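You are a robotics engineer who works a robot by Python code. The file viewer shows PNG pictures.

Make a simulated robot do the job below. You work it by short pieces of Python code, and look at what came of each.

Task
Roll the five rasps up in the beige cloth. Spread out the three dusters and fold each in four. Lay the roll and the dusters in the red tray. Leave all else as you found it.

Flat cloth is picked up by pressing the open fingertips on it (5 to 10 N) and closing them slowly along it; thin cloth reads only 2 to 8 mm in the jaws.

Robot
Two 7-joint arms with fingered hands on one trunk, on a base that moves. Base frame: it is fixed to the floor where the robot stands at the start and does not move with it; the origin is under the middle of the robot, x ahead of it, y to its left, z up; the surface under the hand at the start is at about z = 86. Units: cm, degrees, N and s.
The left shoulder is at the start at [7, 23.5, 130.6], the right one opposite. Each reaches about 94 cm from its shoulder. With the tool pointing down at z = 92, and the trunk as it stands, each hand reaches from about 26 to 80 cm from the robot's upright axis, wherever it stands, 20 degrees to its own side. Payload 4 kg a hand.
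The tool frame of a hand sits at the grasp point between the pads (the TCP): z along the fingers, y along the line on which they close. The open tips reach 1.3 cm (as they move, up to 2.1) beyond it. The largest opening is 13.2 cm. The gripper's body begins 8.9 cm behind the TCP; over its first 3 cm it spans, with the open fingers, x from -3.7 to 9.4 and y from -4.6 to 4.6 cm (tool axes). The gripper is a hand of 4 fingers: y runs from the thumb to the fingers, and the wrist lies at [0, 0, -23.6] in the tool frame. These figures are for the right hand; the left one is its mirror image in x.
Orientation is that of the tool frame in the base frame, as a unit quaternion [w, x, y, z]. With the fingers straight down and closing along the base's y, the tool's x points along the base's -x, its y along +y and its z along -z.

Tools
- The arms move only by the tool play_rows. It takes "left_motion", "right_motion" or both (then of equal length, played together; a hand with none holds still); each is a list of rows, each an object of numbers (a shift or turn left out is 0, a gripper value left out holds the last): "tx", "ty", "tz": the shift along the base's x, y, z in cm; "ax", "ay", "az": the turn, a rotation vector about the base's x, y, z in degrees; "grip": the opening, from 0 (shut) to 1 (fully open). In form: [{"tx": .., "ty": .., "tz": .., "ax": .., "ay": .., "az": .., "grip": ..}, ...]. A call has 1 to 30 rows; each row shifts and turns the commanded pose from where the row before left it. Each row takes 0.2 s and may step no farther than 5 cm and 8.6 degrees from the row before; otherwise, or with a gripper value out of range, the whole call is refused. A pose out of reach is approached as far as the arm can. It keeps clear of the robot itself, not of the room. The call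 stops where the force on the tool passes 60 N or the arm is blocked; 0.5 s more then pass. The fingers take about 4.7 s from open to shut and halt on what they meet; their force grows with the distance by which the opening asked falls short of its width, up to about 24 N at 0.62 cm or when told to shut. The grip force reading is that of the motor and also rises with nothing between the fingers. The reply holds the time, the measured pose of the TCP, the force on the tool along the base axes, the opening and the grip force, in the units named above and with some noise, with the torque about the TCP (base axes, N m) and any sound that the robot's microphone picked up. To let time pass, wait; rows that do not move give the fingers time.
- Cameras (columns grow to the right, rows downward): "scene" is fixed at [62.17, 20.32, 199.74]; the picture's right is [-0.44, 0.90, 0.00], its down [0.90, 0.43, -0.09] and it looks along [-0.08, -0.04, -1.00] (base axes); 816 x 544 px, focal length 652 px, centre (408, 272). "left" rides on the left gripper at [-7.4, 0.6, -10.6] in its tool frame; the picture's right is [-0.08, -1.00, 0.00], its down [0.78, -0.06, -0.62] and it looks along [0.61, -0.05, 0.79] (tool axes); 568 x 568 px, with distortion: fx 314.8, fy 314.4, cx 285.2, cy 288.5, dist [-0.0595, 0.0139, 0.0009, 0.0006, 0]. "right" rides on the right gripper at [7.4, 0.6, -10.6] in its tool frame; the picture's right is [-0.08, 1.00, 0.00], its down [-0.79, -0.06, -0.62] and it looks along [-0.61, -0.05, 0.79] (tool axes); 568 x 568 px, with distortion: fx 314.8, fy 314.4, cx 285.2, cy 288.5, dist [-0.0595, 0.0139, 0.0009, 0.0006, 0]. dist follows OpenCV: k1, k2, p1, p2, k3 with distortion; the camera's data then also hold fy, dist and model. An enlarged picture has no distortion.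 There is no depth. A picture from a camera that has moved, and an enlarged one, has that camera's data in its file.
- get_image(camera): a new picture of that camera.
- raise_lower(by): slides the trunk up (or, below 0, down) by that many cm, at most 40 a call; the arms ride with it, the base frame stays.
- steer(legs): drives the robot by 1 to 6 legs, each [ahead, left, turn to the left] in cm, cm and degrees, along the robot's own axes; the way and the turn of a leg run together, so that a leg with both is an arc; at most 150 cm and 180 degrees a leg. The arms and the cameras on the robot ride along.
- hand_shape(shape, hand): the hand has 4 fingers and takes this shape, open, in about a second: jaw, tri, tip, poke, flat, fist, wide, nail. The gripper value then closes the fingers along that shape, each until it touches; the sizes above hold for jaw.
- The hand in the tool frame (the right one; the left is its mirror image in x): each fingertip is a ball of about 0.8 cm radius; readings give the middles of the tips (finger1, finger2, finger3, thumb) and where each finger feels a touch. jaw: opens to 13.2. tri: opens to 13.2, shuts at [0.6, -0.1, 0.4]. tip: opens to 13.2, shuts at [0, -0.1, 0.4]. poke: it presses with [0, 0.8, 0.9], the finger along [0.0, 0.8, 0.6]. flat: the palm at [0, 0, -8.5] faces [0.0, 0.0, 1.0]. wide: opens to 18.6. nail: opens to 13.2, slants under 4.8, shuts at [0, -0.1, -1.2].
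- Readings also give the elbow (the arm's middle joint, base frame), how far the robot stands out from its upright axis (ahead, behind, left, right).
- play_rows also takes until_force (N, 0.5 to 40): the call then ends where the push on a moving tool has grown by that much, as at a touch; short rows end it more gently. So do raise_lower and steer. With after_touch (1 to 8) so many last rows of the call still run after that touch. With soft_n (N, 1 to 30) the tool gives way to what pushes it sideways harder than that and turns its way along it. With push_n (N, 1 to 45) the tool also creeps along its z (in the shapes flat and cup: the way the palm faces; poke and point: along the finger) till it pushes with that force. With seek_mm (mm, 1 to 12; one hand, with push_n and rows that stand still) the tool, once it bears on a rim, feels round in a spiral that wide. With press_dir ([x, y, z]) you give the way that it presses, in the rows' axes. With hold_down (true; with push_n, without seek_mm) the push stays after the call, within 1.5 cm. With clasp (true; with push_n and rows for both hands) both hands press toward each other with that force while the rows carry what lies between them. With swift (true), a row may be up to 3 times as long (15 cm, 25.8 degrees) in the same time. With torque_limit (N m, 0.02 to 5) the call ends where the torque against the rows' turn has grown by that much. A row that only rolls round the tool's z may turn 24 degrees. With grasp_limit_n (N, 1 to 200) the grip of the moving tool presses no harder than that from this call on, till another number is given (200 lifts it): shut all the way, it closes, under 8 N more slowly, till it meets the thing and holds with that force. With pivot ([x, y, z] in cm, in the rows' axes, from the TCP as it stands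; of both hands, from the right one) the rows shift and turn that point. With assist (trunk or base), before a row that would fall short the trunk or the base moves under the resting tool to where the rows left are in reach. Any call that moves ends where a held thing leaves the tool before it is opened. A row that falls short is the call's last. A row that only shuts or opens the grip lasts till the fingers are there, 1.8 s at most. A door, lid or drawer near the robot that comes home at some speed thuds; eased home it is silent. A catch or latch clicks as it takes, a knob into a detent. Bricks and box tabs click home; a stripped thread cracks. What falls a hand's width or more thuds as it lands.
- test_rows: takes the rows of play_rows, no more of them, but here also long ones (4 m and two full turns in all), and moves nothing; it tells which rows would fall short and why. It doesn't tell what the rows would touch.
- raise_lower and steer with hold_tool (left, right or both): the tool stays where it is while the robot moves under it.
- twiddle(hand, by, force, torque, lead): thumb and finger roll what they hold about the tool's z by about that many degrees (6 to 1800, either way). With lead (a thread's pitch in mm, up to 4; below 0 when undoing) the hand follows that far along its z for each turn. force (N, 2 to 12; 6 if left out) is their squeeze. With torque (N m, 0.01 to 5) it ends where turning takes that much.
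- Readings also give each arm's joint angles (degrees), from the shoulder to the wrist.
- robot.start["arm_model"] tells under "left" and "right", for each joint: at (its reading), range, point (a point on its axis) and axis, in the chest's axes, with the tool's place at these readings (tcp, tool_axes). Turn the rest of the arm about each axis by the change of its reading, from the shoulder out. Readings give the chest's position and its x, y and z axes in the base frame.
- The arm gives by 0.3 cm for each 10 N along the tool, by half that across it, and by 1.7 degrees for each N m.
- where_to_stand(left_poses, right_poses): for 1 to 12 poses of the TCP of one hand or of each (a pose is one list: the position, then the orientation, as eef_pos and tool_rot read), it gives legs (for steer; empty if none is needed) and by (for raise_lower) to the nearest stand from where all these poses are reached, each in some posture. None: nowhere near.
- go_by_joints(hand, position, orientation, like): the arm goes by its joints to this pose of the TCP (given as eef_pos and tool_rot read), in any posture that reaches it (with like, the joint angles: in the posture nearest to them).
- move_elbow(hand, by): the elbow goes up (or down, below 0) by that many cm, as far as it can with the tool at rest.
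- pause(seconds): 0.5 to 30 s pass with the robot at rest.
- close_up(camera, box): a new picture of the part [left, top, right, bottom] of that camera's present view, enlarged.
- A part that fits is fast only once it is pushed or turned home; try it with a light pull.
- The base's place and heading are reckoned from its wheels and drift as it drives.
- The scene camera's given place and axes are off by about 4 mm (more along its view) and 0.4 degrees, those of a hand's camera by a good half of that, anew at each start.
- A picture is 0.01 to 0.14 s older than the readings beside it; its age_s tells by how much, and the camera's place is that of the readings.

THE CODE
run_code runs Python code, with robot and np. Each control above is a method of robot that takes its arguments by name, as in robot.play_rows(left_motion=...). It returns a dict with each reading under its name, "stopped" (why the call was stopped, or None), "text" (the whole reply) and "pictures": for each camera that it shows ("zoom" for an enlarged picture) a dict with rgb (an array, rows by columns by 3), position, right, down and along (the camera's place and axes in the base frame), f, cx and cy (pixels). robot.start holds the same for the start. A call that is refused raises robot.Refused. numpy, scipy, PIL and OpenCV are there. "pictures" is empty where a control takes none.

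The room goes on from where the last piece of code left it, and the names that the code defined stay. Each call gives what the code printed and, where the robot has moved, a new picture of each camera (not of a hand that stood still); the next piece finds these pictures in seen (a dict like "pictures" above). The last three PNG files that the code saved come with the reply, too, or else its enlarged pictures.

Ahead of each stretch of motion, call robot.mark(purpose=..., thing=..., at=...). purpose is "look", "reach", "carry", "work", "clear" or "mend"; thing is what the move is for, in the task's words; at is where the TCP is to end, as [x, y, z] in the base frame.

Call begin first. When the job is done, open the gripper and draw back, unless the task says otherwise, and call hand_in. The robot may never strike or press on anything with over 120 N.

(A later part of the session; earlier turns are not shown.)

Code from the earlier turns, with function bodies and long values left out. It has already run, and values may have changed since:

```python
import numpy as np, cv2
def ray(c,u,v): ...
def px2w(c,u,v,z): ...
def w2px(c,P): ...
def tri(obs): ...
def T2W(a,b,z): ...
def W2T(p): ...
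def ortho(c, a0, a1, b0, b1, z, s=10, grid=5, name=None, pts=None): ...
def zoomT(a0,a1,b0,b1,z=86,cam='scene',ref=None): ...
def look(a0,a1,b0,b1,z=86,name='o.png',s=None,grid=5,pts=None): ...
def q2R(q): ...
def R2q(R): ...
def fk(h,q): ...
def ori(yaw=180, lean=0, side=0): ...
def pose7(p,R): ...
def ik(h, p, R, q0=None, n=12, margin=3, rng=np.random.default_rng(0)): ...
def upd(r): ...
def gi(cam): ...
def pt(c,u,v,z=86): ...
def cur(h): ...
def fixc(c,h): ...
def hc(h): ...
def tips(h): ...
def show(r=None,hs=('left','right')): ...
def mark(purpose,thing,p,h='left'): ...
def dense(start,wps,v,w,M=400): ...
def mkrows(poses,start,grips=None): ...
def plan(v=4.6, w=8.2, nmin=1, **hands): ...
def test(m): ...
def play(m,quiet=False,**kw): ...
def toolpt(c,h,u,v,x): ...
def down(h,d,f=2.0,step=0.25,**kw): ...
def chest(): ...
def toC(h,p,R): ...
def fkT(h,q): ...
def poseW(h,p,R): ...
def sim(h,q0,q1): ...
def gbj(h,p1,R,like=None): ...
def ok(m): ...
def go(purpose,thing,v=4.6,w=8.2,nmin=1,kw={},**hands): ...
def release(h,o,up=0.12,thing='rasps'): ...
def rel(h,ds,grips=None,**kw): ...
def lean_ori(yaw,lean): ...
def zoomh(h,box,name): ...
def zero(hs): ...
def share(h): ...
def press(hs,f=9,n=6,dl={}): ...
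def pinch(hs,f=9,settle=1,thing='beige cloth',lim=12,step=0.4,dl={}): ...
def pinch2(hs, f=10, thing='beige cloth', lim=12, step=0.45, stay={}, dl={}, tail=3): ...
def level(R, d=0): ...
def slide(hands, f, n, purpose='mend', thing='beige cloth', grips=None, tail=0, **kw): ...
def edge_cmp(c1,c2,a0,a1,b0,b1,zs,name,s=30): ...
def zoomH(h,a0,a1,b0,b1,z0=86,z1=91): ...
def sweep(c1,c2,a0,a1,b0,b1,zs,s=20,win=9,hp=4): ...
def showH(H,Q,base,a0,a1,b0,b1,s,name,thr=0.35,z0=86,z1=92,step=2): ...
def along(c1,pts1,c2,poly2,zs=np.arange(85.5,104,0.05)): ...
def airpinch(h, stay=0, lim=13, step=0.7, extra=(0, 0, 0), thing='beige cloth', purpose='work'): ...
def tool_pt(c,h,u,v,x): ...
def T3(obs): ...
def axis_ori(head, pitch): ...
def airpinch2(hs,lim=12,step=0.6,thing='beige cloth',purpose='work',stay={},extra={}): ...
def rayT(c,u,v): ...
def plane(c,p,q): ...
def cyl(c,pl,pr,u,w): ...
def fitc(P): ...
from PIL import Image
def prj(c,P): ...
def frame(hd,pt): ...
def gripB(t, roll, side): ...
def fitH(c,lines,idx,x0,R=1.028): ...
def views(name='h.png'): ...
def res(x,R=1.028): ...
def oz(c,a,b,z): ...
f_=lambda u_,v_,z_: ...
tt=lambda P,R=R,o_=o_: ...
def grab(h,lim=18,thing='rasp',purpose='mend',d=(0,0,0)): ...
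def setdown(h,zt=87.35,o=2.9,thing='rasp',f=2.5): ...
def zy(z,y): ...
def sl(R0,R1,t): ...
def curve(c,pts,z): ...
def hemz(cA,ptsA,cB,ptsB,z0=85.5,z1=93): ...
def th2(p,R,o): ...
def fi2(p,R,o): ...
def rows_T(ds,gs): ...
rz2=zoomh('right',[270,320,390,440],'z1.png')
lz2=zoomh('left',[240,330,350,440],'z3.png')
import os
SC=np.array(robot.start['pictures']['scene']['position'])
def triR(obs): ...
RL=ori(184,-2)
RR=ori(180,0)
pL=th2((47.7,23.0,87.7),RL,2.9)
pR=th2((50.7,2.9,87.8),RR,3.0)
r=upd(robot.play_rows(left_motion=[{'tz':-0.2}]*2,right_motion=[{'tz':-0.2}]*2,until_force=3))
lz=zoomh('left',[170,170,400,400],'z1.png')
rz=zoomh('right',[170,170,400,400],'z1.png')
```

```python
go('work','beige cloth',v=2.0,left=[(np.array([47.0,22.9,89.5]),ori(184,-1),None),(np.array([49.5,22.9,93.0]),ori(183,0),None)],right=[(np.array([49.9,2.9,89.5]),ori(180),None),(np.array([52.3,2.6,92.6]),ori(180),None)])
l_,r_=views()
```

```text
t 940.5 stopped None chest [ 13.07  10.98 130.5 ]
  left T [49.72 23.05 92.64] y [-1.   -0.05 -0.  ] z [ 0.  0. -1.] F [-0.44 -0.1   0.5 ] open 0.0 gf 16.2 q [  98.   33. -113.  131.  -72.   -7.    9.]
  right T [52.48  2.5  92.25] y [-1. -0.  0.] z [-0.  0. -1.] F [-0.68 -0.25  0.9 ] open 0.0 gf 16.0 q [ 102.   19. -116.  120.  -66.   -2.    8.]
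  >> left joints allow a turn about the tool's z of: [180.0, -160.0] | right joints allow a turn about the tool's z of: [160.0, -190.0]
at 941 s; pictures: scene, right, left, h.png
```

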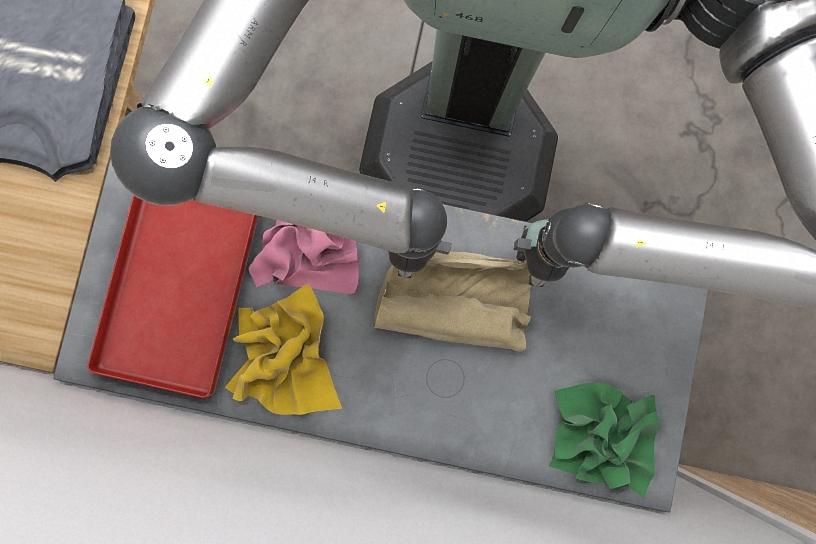

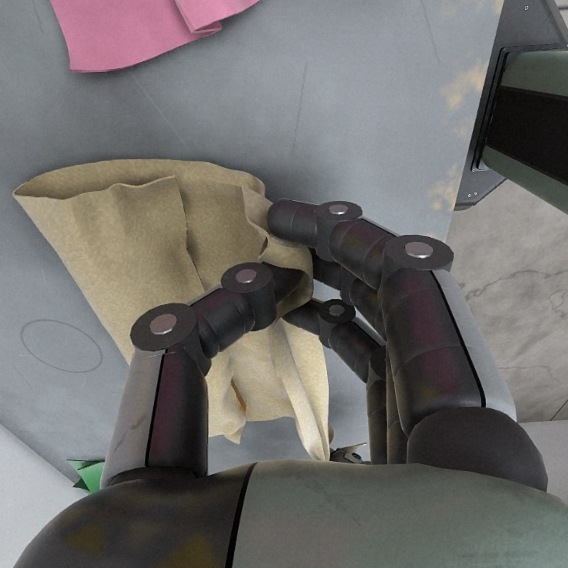

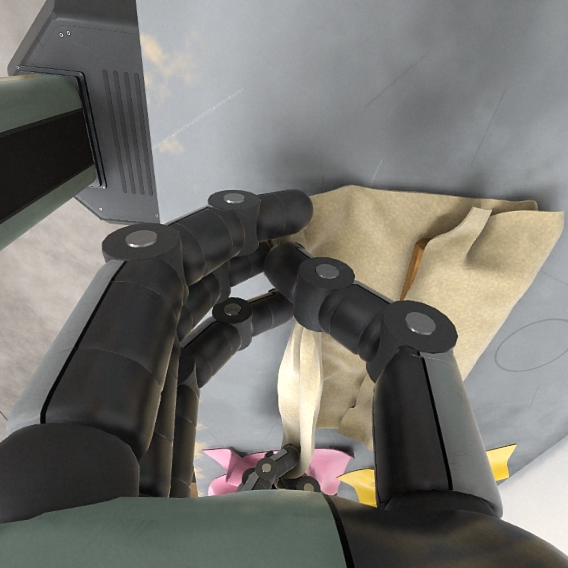

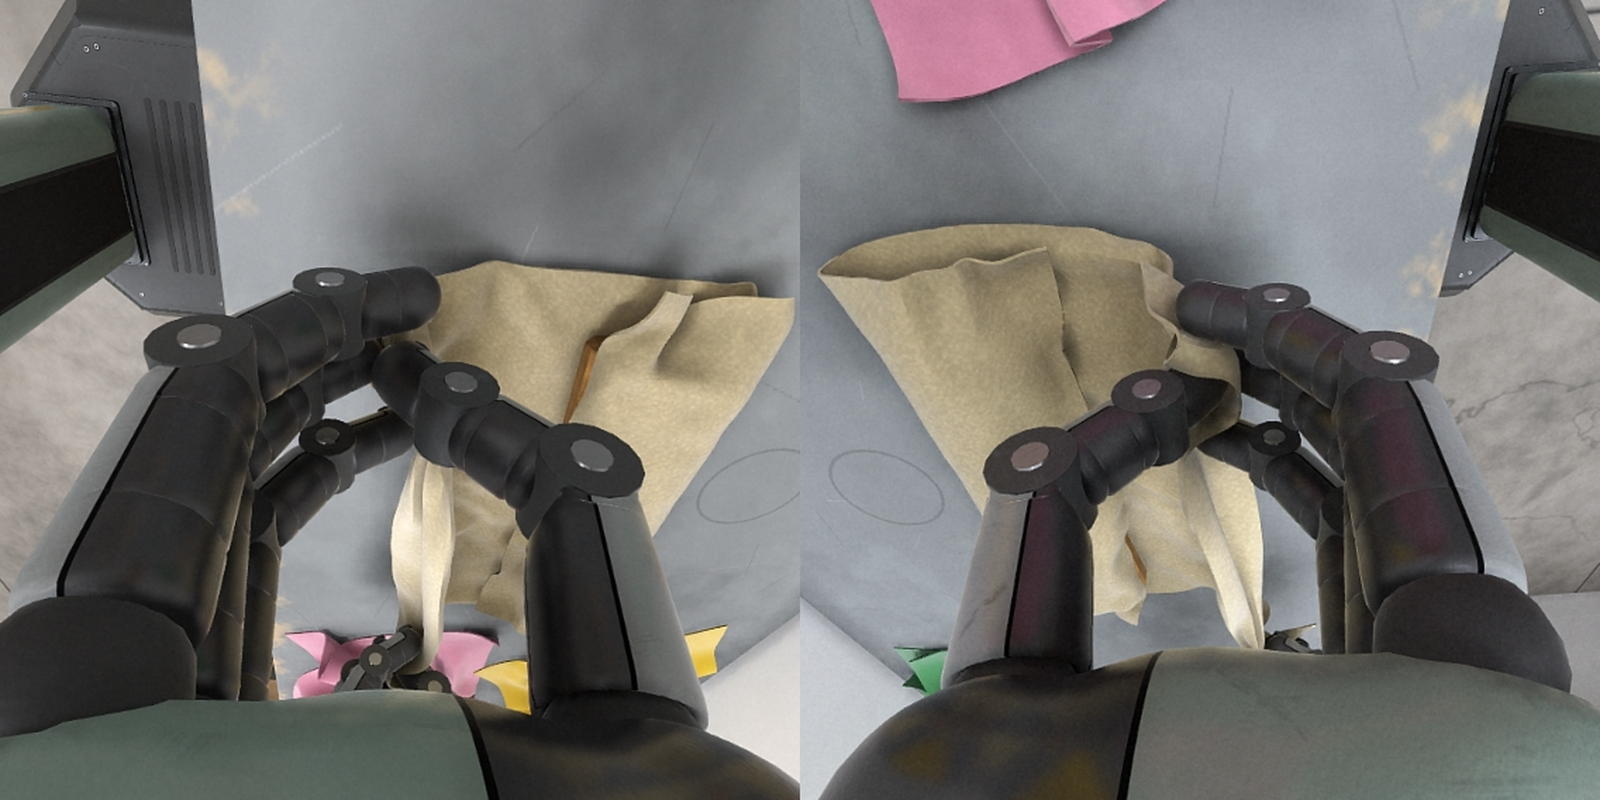

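```python
A=lambda *x: np.array(x,float)
go('work','beige cloth',v=2.2,left=[(A(53.5,22.9,95.8),ori(182),None),(A(57.5,22.9,97.0),ori(181),None),(A(61.5,22.9,96.5),ori(180,-3),None),(A(64.8,22.9,94.2),ori(179,-9),None),(A(66.2,22.9,91.0),ori(178,-15),None)],
   right=[(A(55.3,2.5,94.8),ori(180),None),(A(59,2.5,96.0),ori(179),None),(A(62.7,2.5,95.5),ori(178,-3),None),(A(65.8,2.5,93.4),ori(177,-8),None),(A(67.4,2.5,90.3),ori(176,-12),None)])
l_,r_=views()
c,o=look(48,80,-6,30,z=88,name='o.png')
```

```text
t 943.5 stopped None chest [ 13.2   10.97 130.66]
  left T [66.18 22.84 90.94] y [-0.97  0.03  0.25] z [-0.25 -0.   -0.97] F [-0.7  -0.34  0.4 ] open 0.0 gf 15.4 q [  97.   17. -121.   79.  -70.   25.  -31.]
  right T [67.42  2.54 90.3 ] y [-0.98  0.07  0.2 ] z [-0.2  -0.   -0.98] F [-0.49  0.12  0.8 ] open 0.0 gf 16.0 q [  97.    8. -122.   74.  -67.   25.  -20.]
  >> left joints allow a turn about the tool's z of: [150.0, -210.0] | right joints allow a turn about the tool's z of: [200.0, -170.0]
at 944 s; pictures: scene, right, left, h.png, o.png
```

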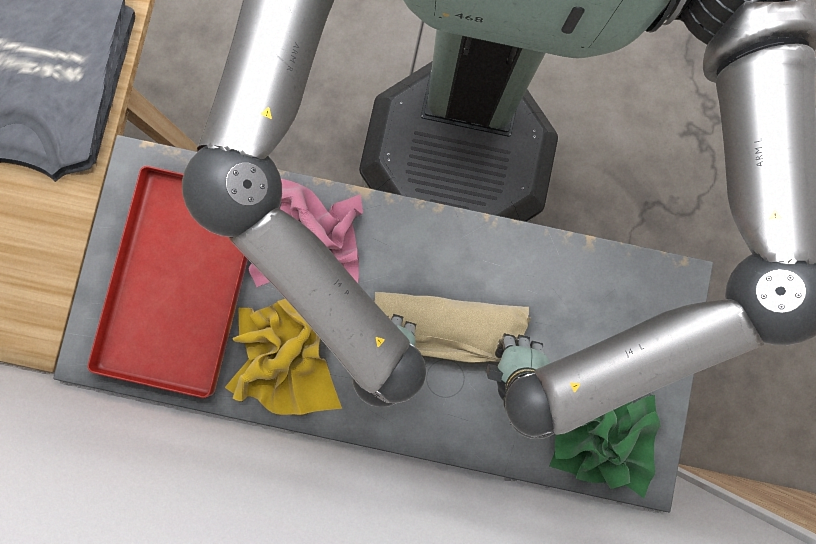

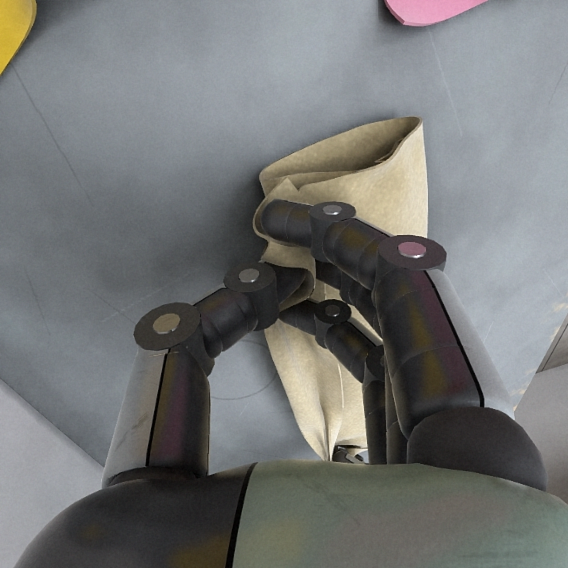

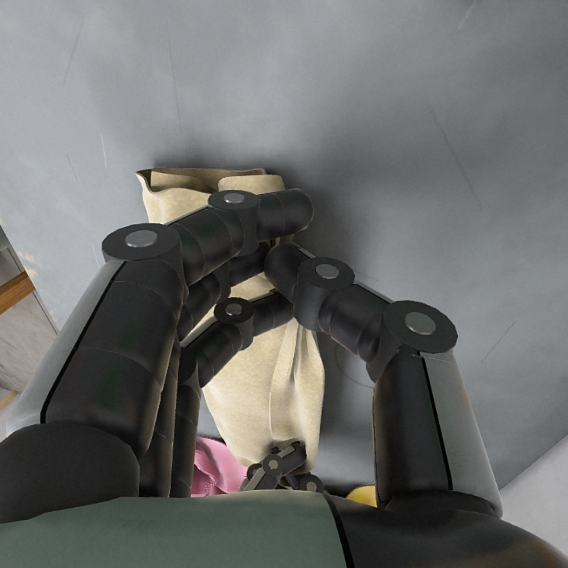

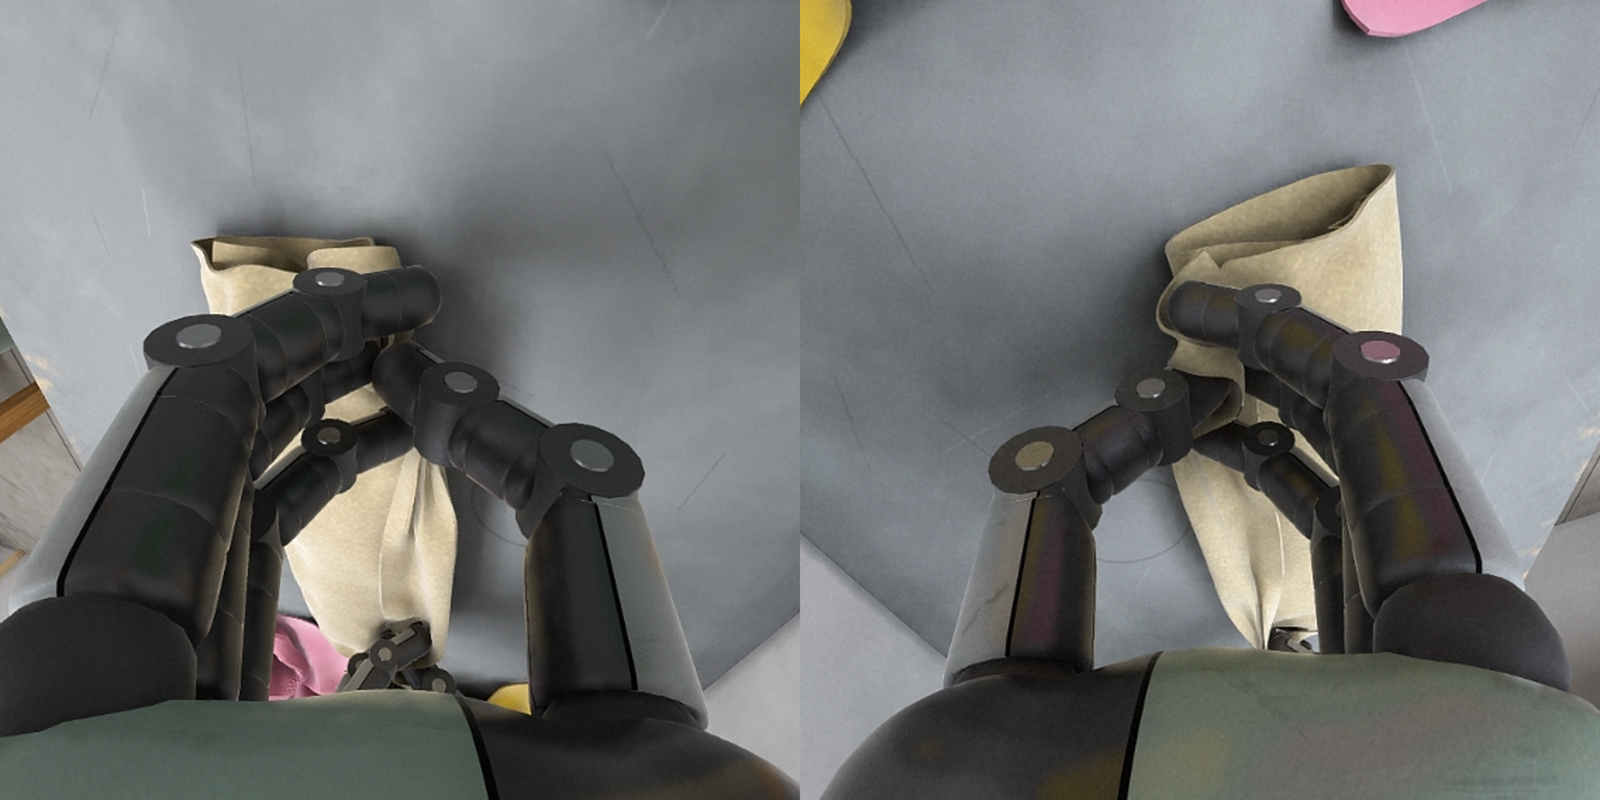

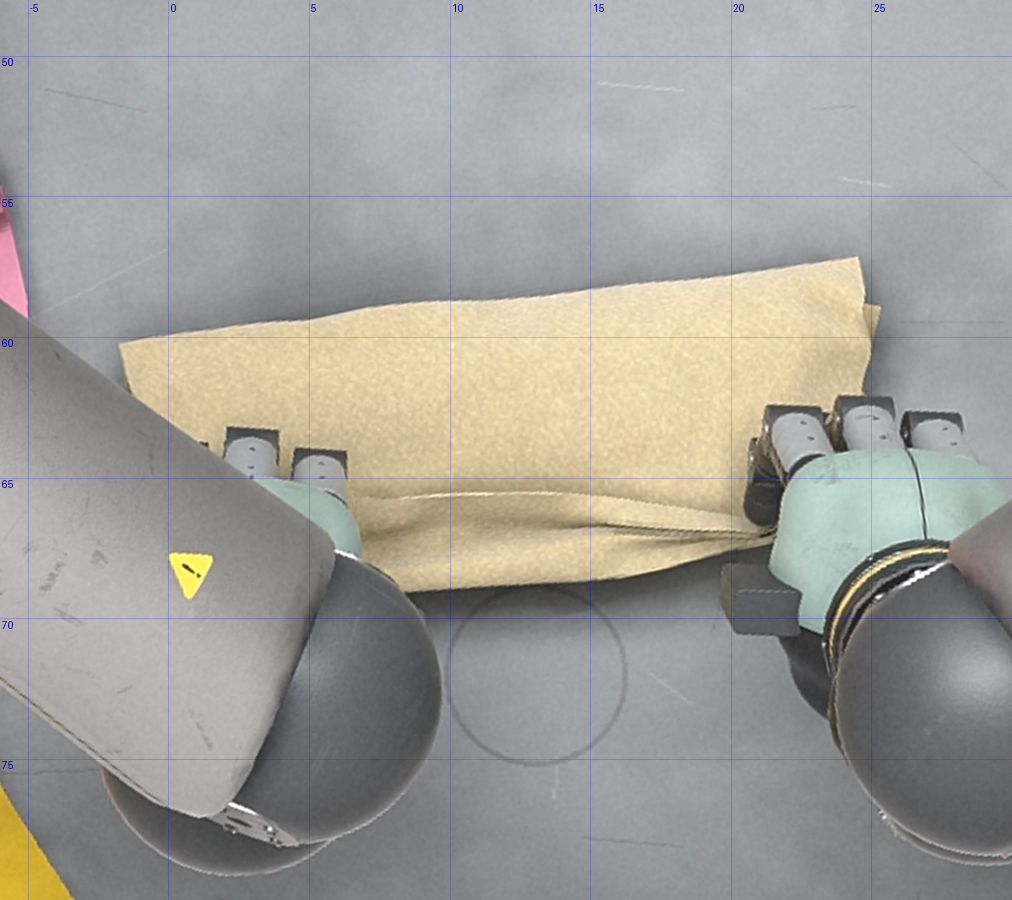

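```python
go('work','beige cloth',v=1.2,left=[(A(67.0,22.9,89.7),ori(177,-13),None)],right=[(A(68.0,2.3,88.9),ori(175,-10),None)],nmin=2)
mark('clear','beige cloth',A(67.7,22.9,89.6),'left')
r=upd(robot.play_rows(left_motion=rows_T([(0,0,0),(0.3,0,0),(0.4,0,-0.1)],[1.3,2.0,2.2]),right_motion=rows_T([(0,0,0),(0.3,0,0),(0.4,0,-0.1)],[1.3,2.0,2.2])));show(r,['left','right'])
print(tips('left'),tips('right'))
l_,r_=views()
```

```text
t 944.7 stopped None chest [ 13.21  10.98 130.66]
  left T [67.   22.85 89.68] y [-0.97  0.05  0.23] z [-0.23 -0.   -0.97] F [-0.72 -0.85  0.4 ] open 0.0 gf 16.7 q [  96.   16. -121.   78.  -69.   23.  -33.]
  right T [67.98  2.39 88.86] y [-0.98  0.09  0.18] z [-0.18  0.01 -0.98] F [-1.07  0.67  1.2 ] open 0.0 gf 15.8 q [  96.    8. -122.   73.  -66.   24.  -20.]
  >> left joints allow a turn about the tool's z of: [150.0, -210.0] | right joints allow a turn about the tool's z of: [200.0, -170.0]
t 946.5 stopped None chest [ 13.22  10.95 130.66]
  left T [67.68 22.85 89.61] y [-0.97  0.05  0.23] z [-0.23 -0.   -0.97] F [-0.83  0.41  0.1 ] open 2.19 gf 0.0 q [  96.   16. -122.   76.  -69.   24.  -34.]
  right T [68.67  2.29 88.78] y [-0.98  0.09  0.18] z [-0.18  0.01 -0.98] F [-0.77 -0.22  1.  ] open 2.18 gf 0.0 q [  96.    8. -122.   71.  -66.   24.  -21.]
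  >> left joints allow a turn about the tool's z of: [150.0, -210.0] | right joints allow a turn about the tool's z of: [200.0, -170.0]
[[65.84 25.25 89.57]
 [65.74 23.03 89.56]
 [65.66 20.6  89.54]
 [69.53 22.72 88.89]] [[66.51  0.14 88.64]
 [66.72  2.44 88.57]
 [66.9   4.72 88.56]
 [70.5   2.11 88.04]]
at 947 s; pictures: scene, right, left, h.png
```

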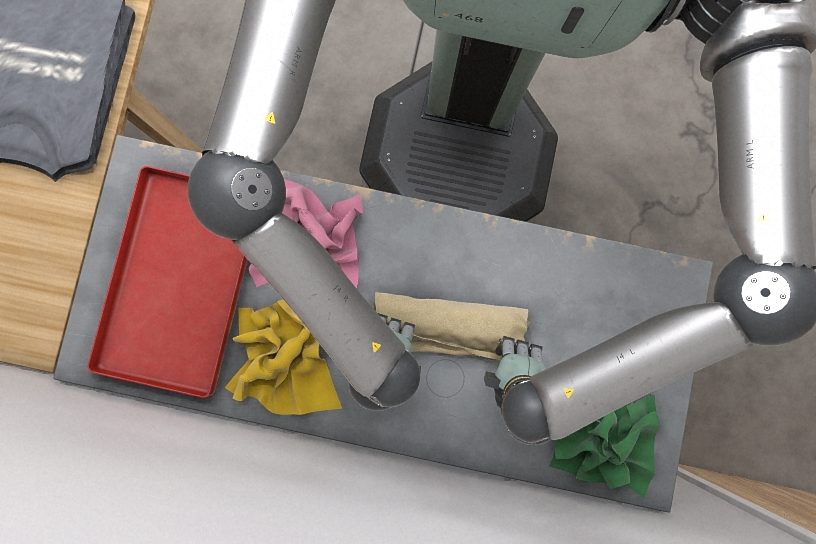

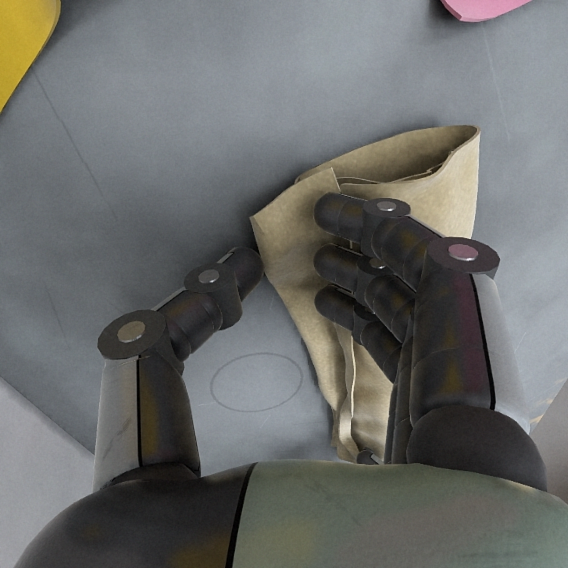

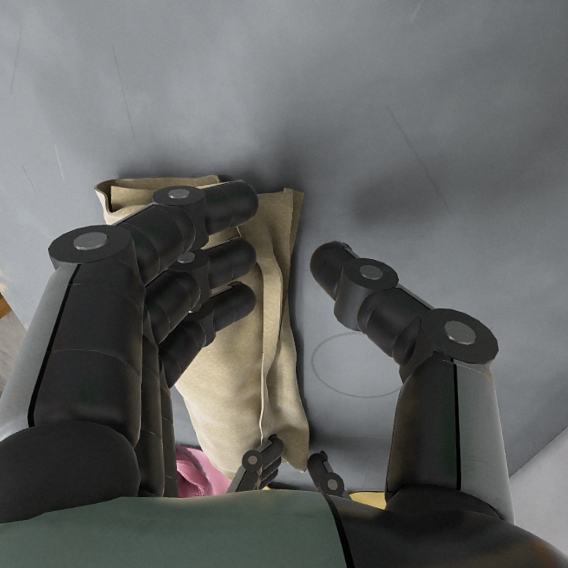

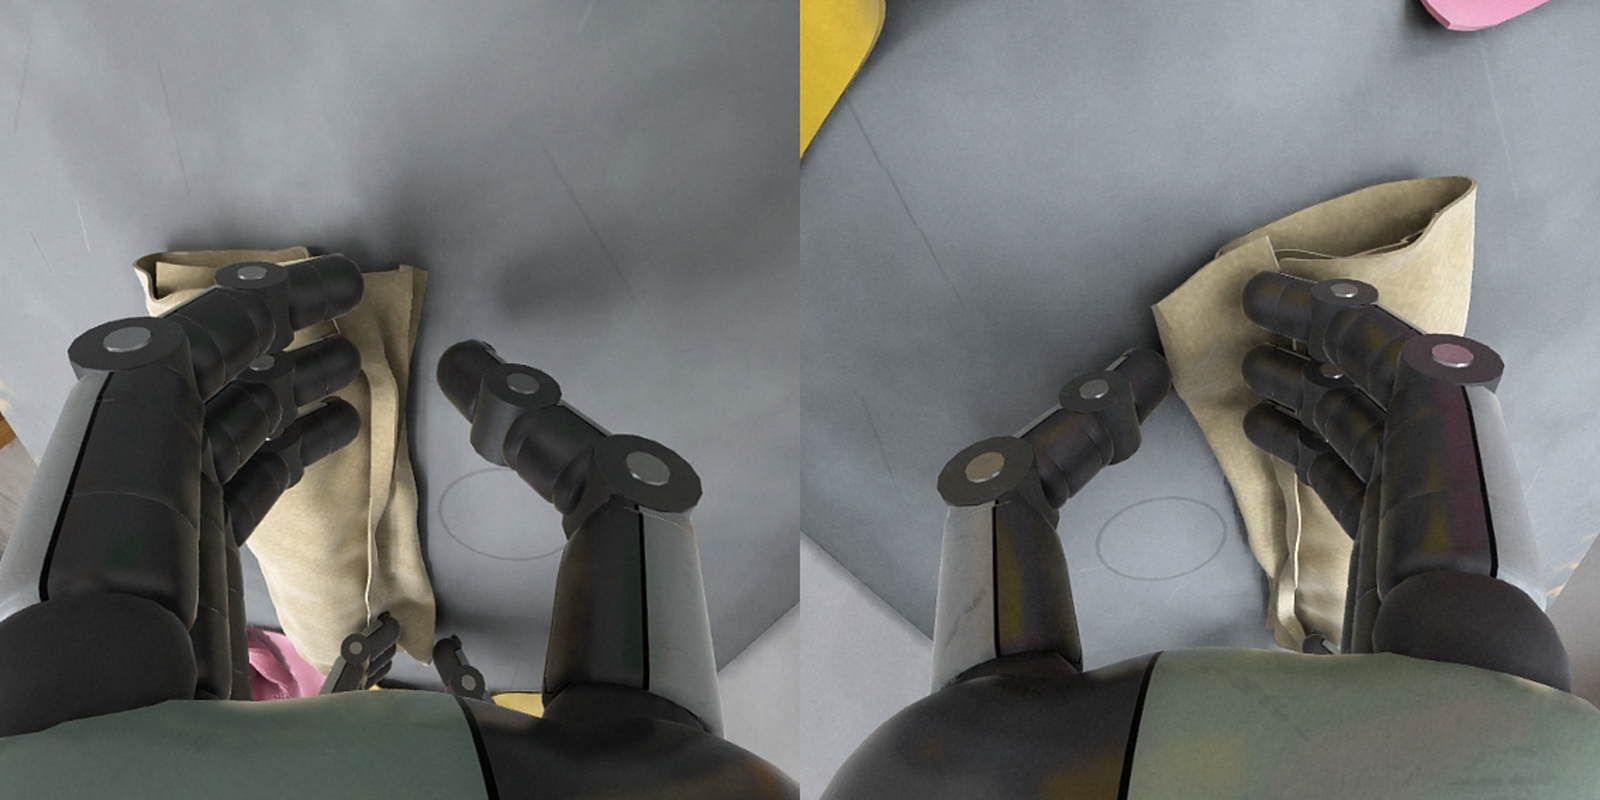

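```python
lz=zoomh('left',[190,160,340,480],'z1.png');rz=zoomh('right',[230,150,420,470],'z1.png');os.remove('z1.png')
print(lz['rgb'].shape,rz['rgb'].shape)
Image.fromarray(np.hstack([lz['rgb'],rz['rgb']])).resize((1600,800),Image.LANCZOS).save('z.png')
c,o=look(55,75,-4,28,z=88,name='o.png',grid=2)
```

```text
(568, 568, 3) (568, 568, 3)
at 947 s; pictures: z.png, o.png
```

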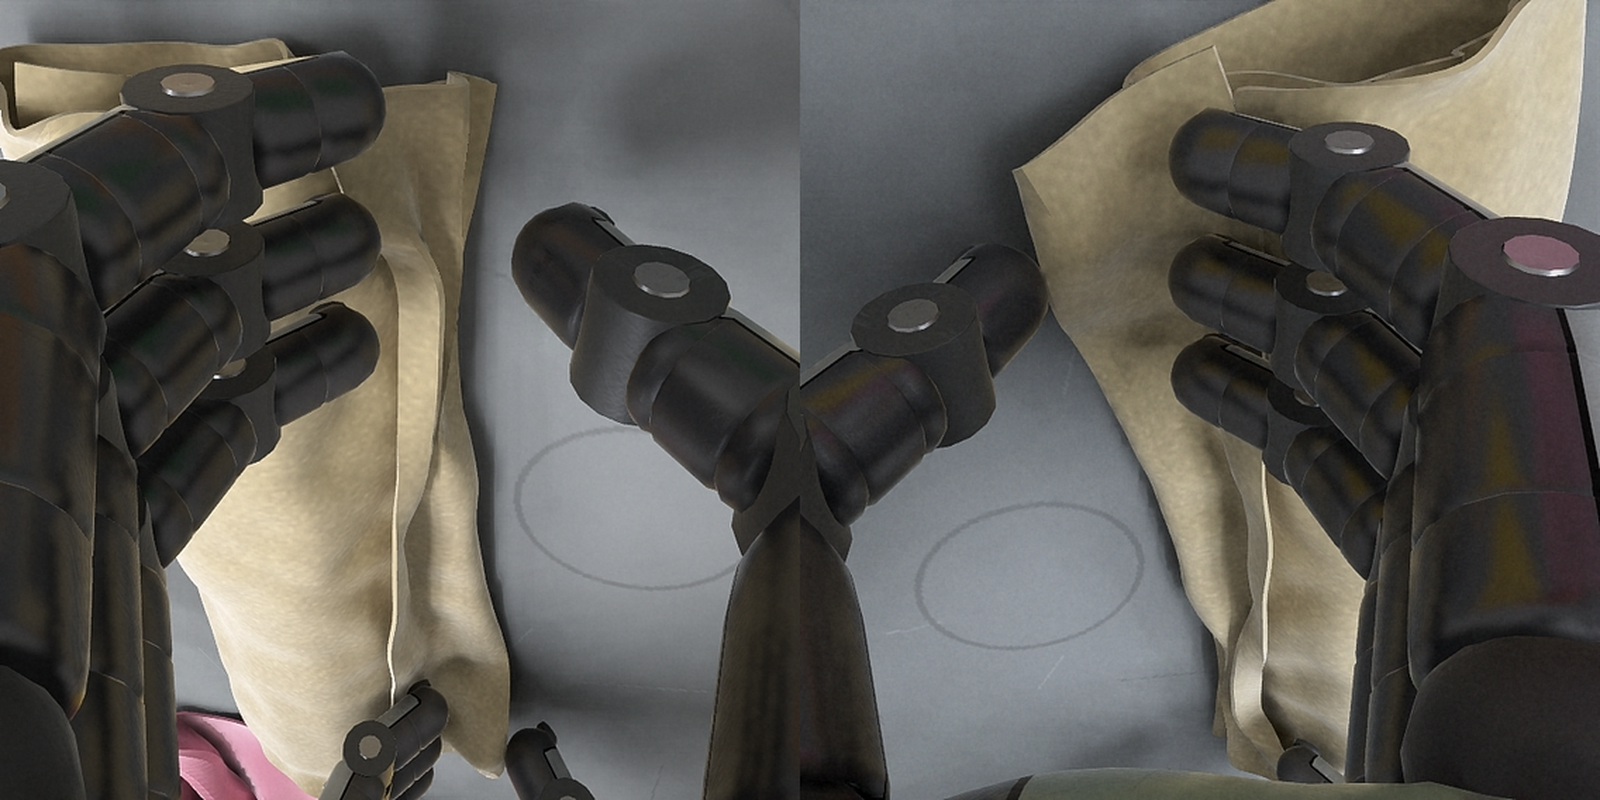

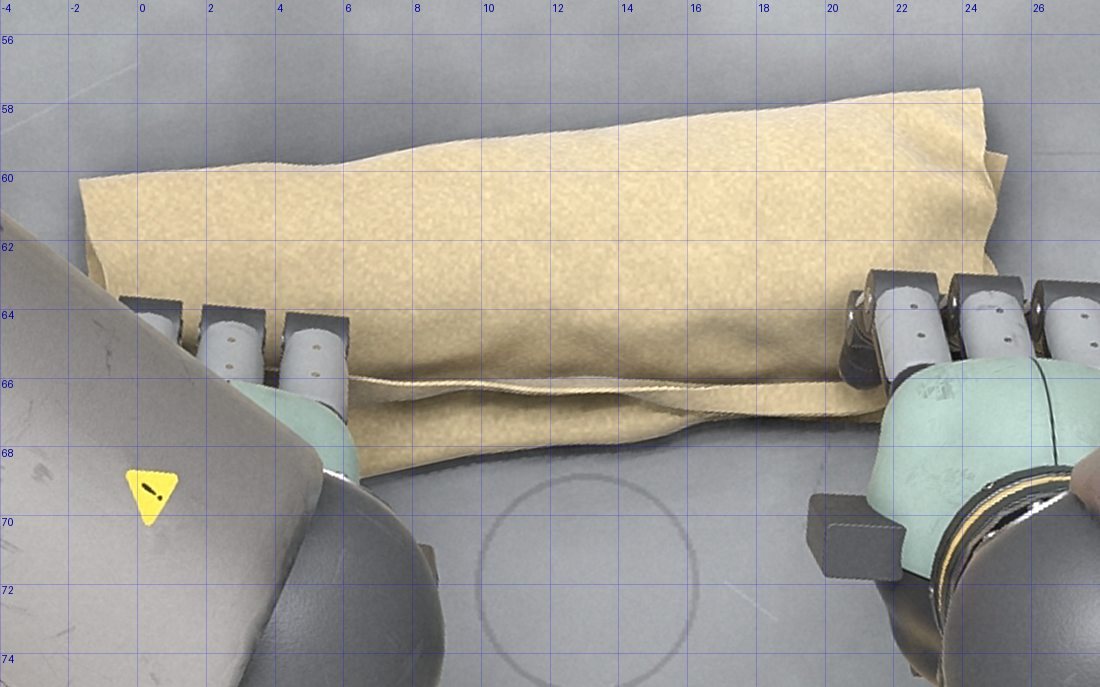

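```python
def F(p,yaw,lean,o=2.2): 
    R=ori(yaw,lean);return (fi2(p,R,o),R,None)
Lw=[F((65.4,21.8,89.9),176,-13),F((65.2,19.8,89.9),175,-13),F((66.7,19.6,88.6),175,-12),F((68.0,19.6,87.65),175,-3),F((70,19.8,87.2),175,5),F((73.5,20.0,87.1),175,7)]
Rw=[F((65.8,3.2,90.0),175,-10),F((64.8,5.6,89.9),175,-10),F((66.6,5.8,88.6),175,-9),F((68.2,5.8,87.75),175,-2),F((70.2,6.0,87.35),175,5),F((73.7,6.2,87.3),175,7)]
go('work','beige cloth',v=1.3,left=Lw,right=Rw)
l_,r_=views()
c,o=look(55,80,-4,28,z=87,name='o.png',grid=2)
```

```text
t 949.6 stopped None chest [ 13.24  10.96 130.67]
  left T [75.34 19.86 87.77] y [-0.99  0.09 -0.12] z [ 0.12  0.01 -0.99] F [-0.41 -0.    0.4 ] open 2.23 gf 0.1 q [  95.   14. -122.   77.  -58.    5.  -30.]
  right T [75.55  6.03 88.03] y [-0.99  0.09 -0.12] z [ 0.12 -0.01 -0.99] F [-0.41 -0.    1.  ] open 2.19 gf 0.0 q [  95.    3. -123.   69.  -58.   10.  -16.]
  >> left joints allow a turn about the tool's z of: [150.0, -220.0] | right joints allow a turn about the tool's z of: [210.0, -170.0]
at 950 s; pictures: scene, right, left, h.png, o.png
```

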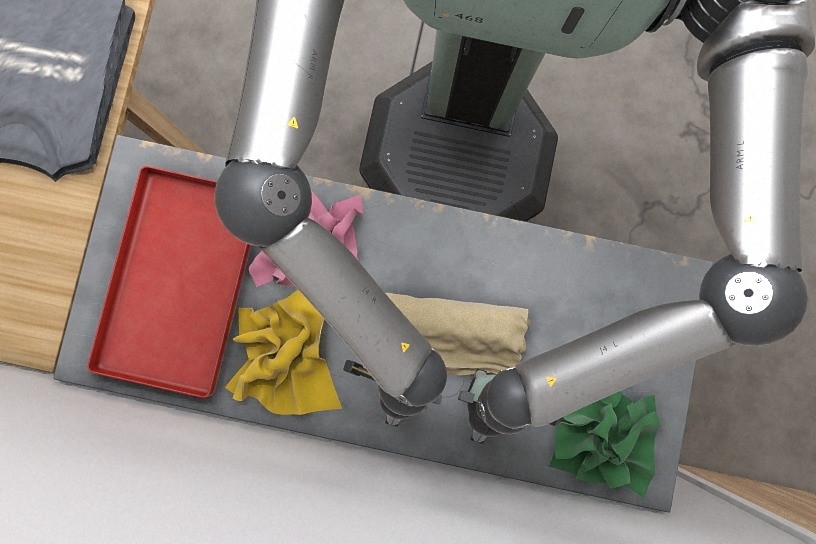

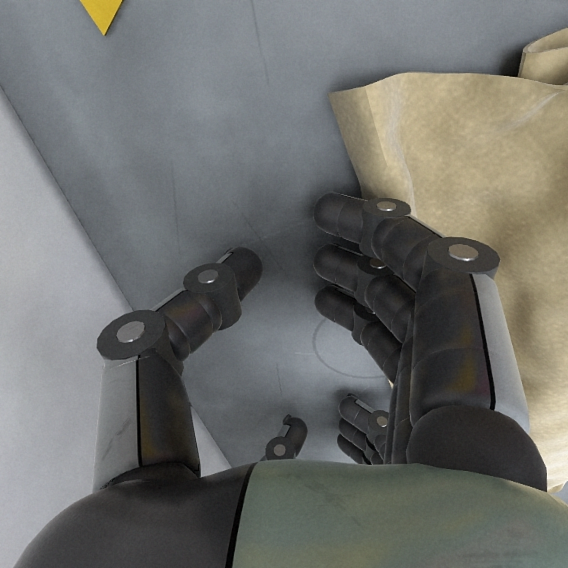

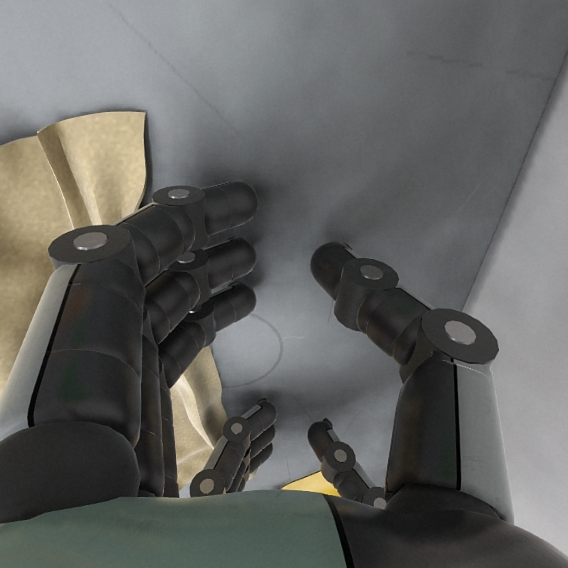

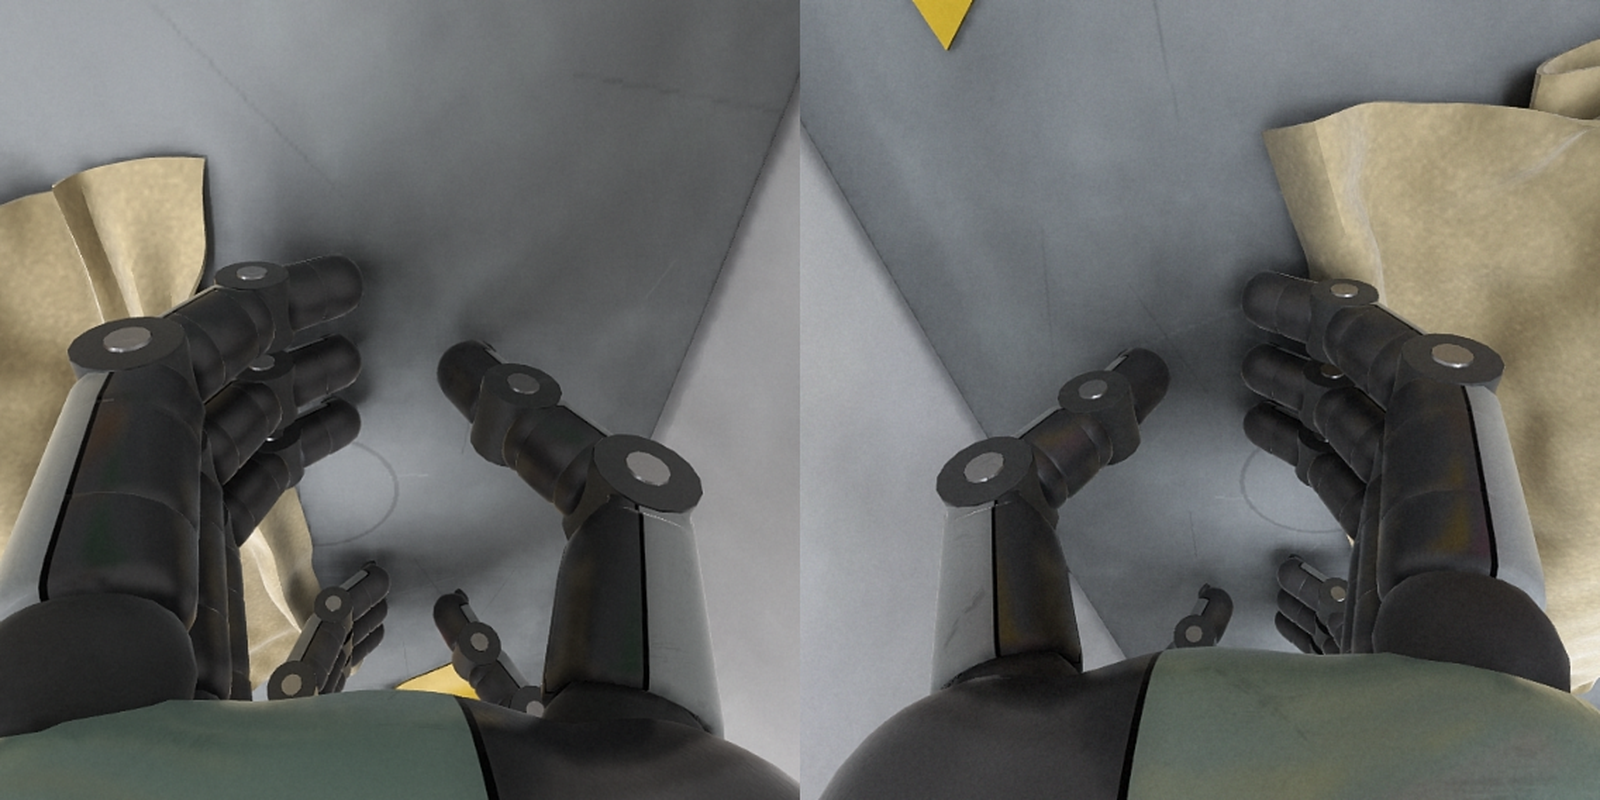

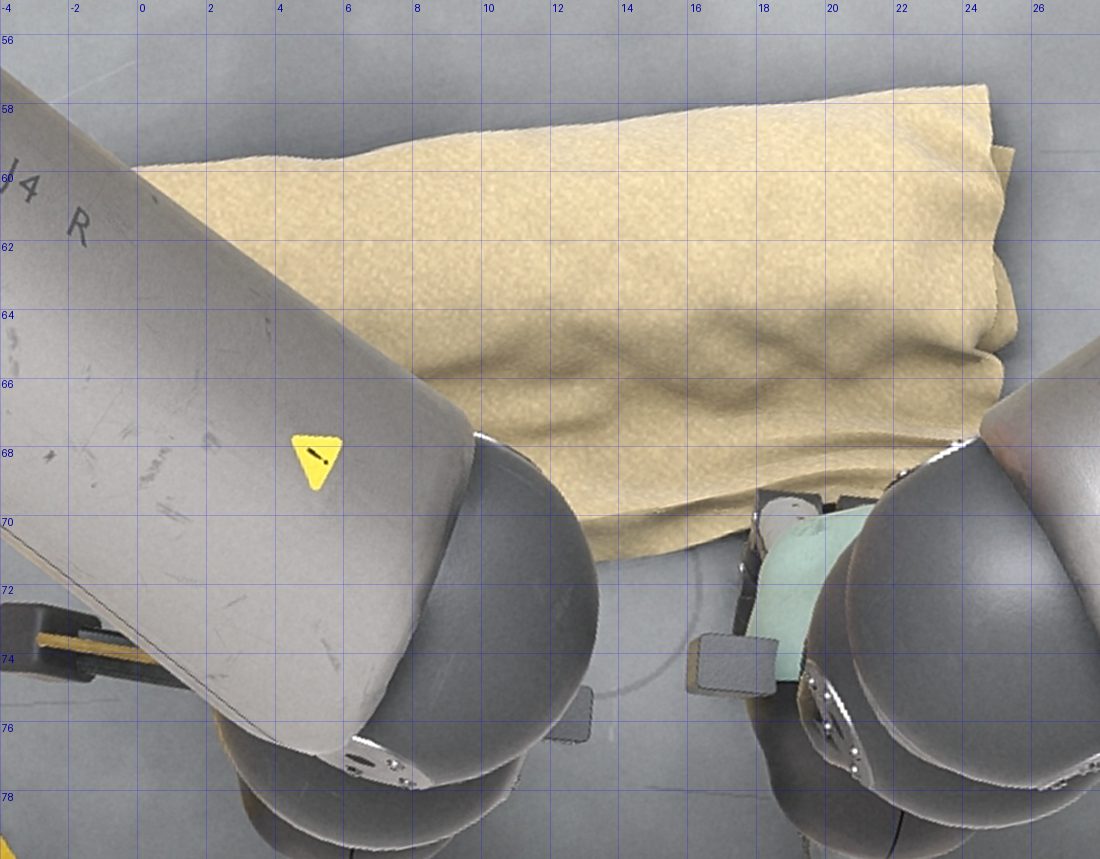

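```python
Rg=ori(175)
go('reach','roll of rasps',v=3.8,right=[(A(75.0,6.2,92.0),ori(175,4),8.4),(A(69,10.5,95.0),Rg,8.4),(A(62.8,14.6,94.2),Rg,8.4),(A(62.3,14.9,92.5),Rg,8.4)],
   left=[(A(75.0,21.5,92.5),ori(175,4),None),(A(72,31,98),ori(178),None),(A(66,38,99.5),ori(180),4)])
print(tips('right'))
l_,r_=views()
_=ortho(r_,54,76,4,28,87.5,s=36,grid=2,name='o.png',pts=list(tips('right')))
```

```text
t 951.8 stopped None chest [ 13.13  11.08 130.6 ]
  right T [62.31 14.92 92.45] y [-1.    0.09 -0.01] z [ 0.01 -0.   -1.  ] F [-0.85 -0.1   0.3 ] open 8.18 gf 0.0 q [  99.   -1. -114.   86.  -67.   10.    3.]
  left T [66.08 38.08 99.5 ] y [-1.  0. -0.] z [ 0.   -0.01 -1.  ] F [-0.65 -0.15  0.2 ] open 4.01 gf 0.1 q [ 113.   45. -123.  104.  -70.   12.  -35.]
  >> left joints allow a turn about the tool's z of: [140.0, -210.0] | right joints allow a turn about the tool's z of: [170.0, -200.0]
[[57.2  13.09 91.89]
 [57.33 15.25 91.93]
 [57.55 17.59 92.01]
 [67.34 14.56 92.15]]
at 952 s; pictures: scene, right, left, h.png, o.png
```

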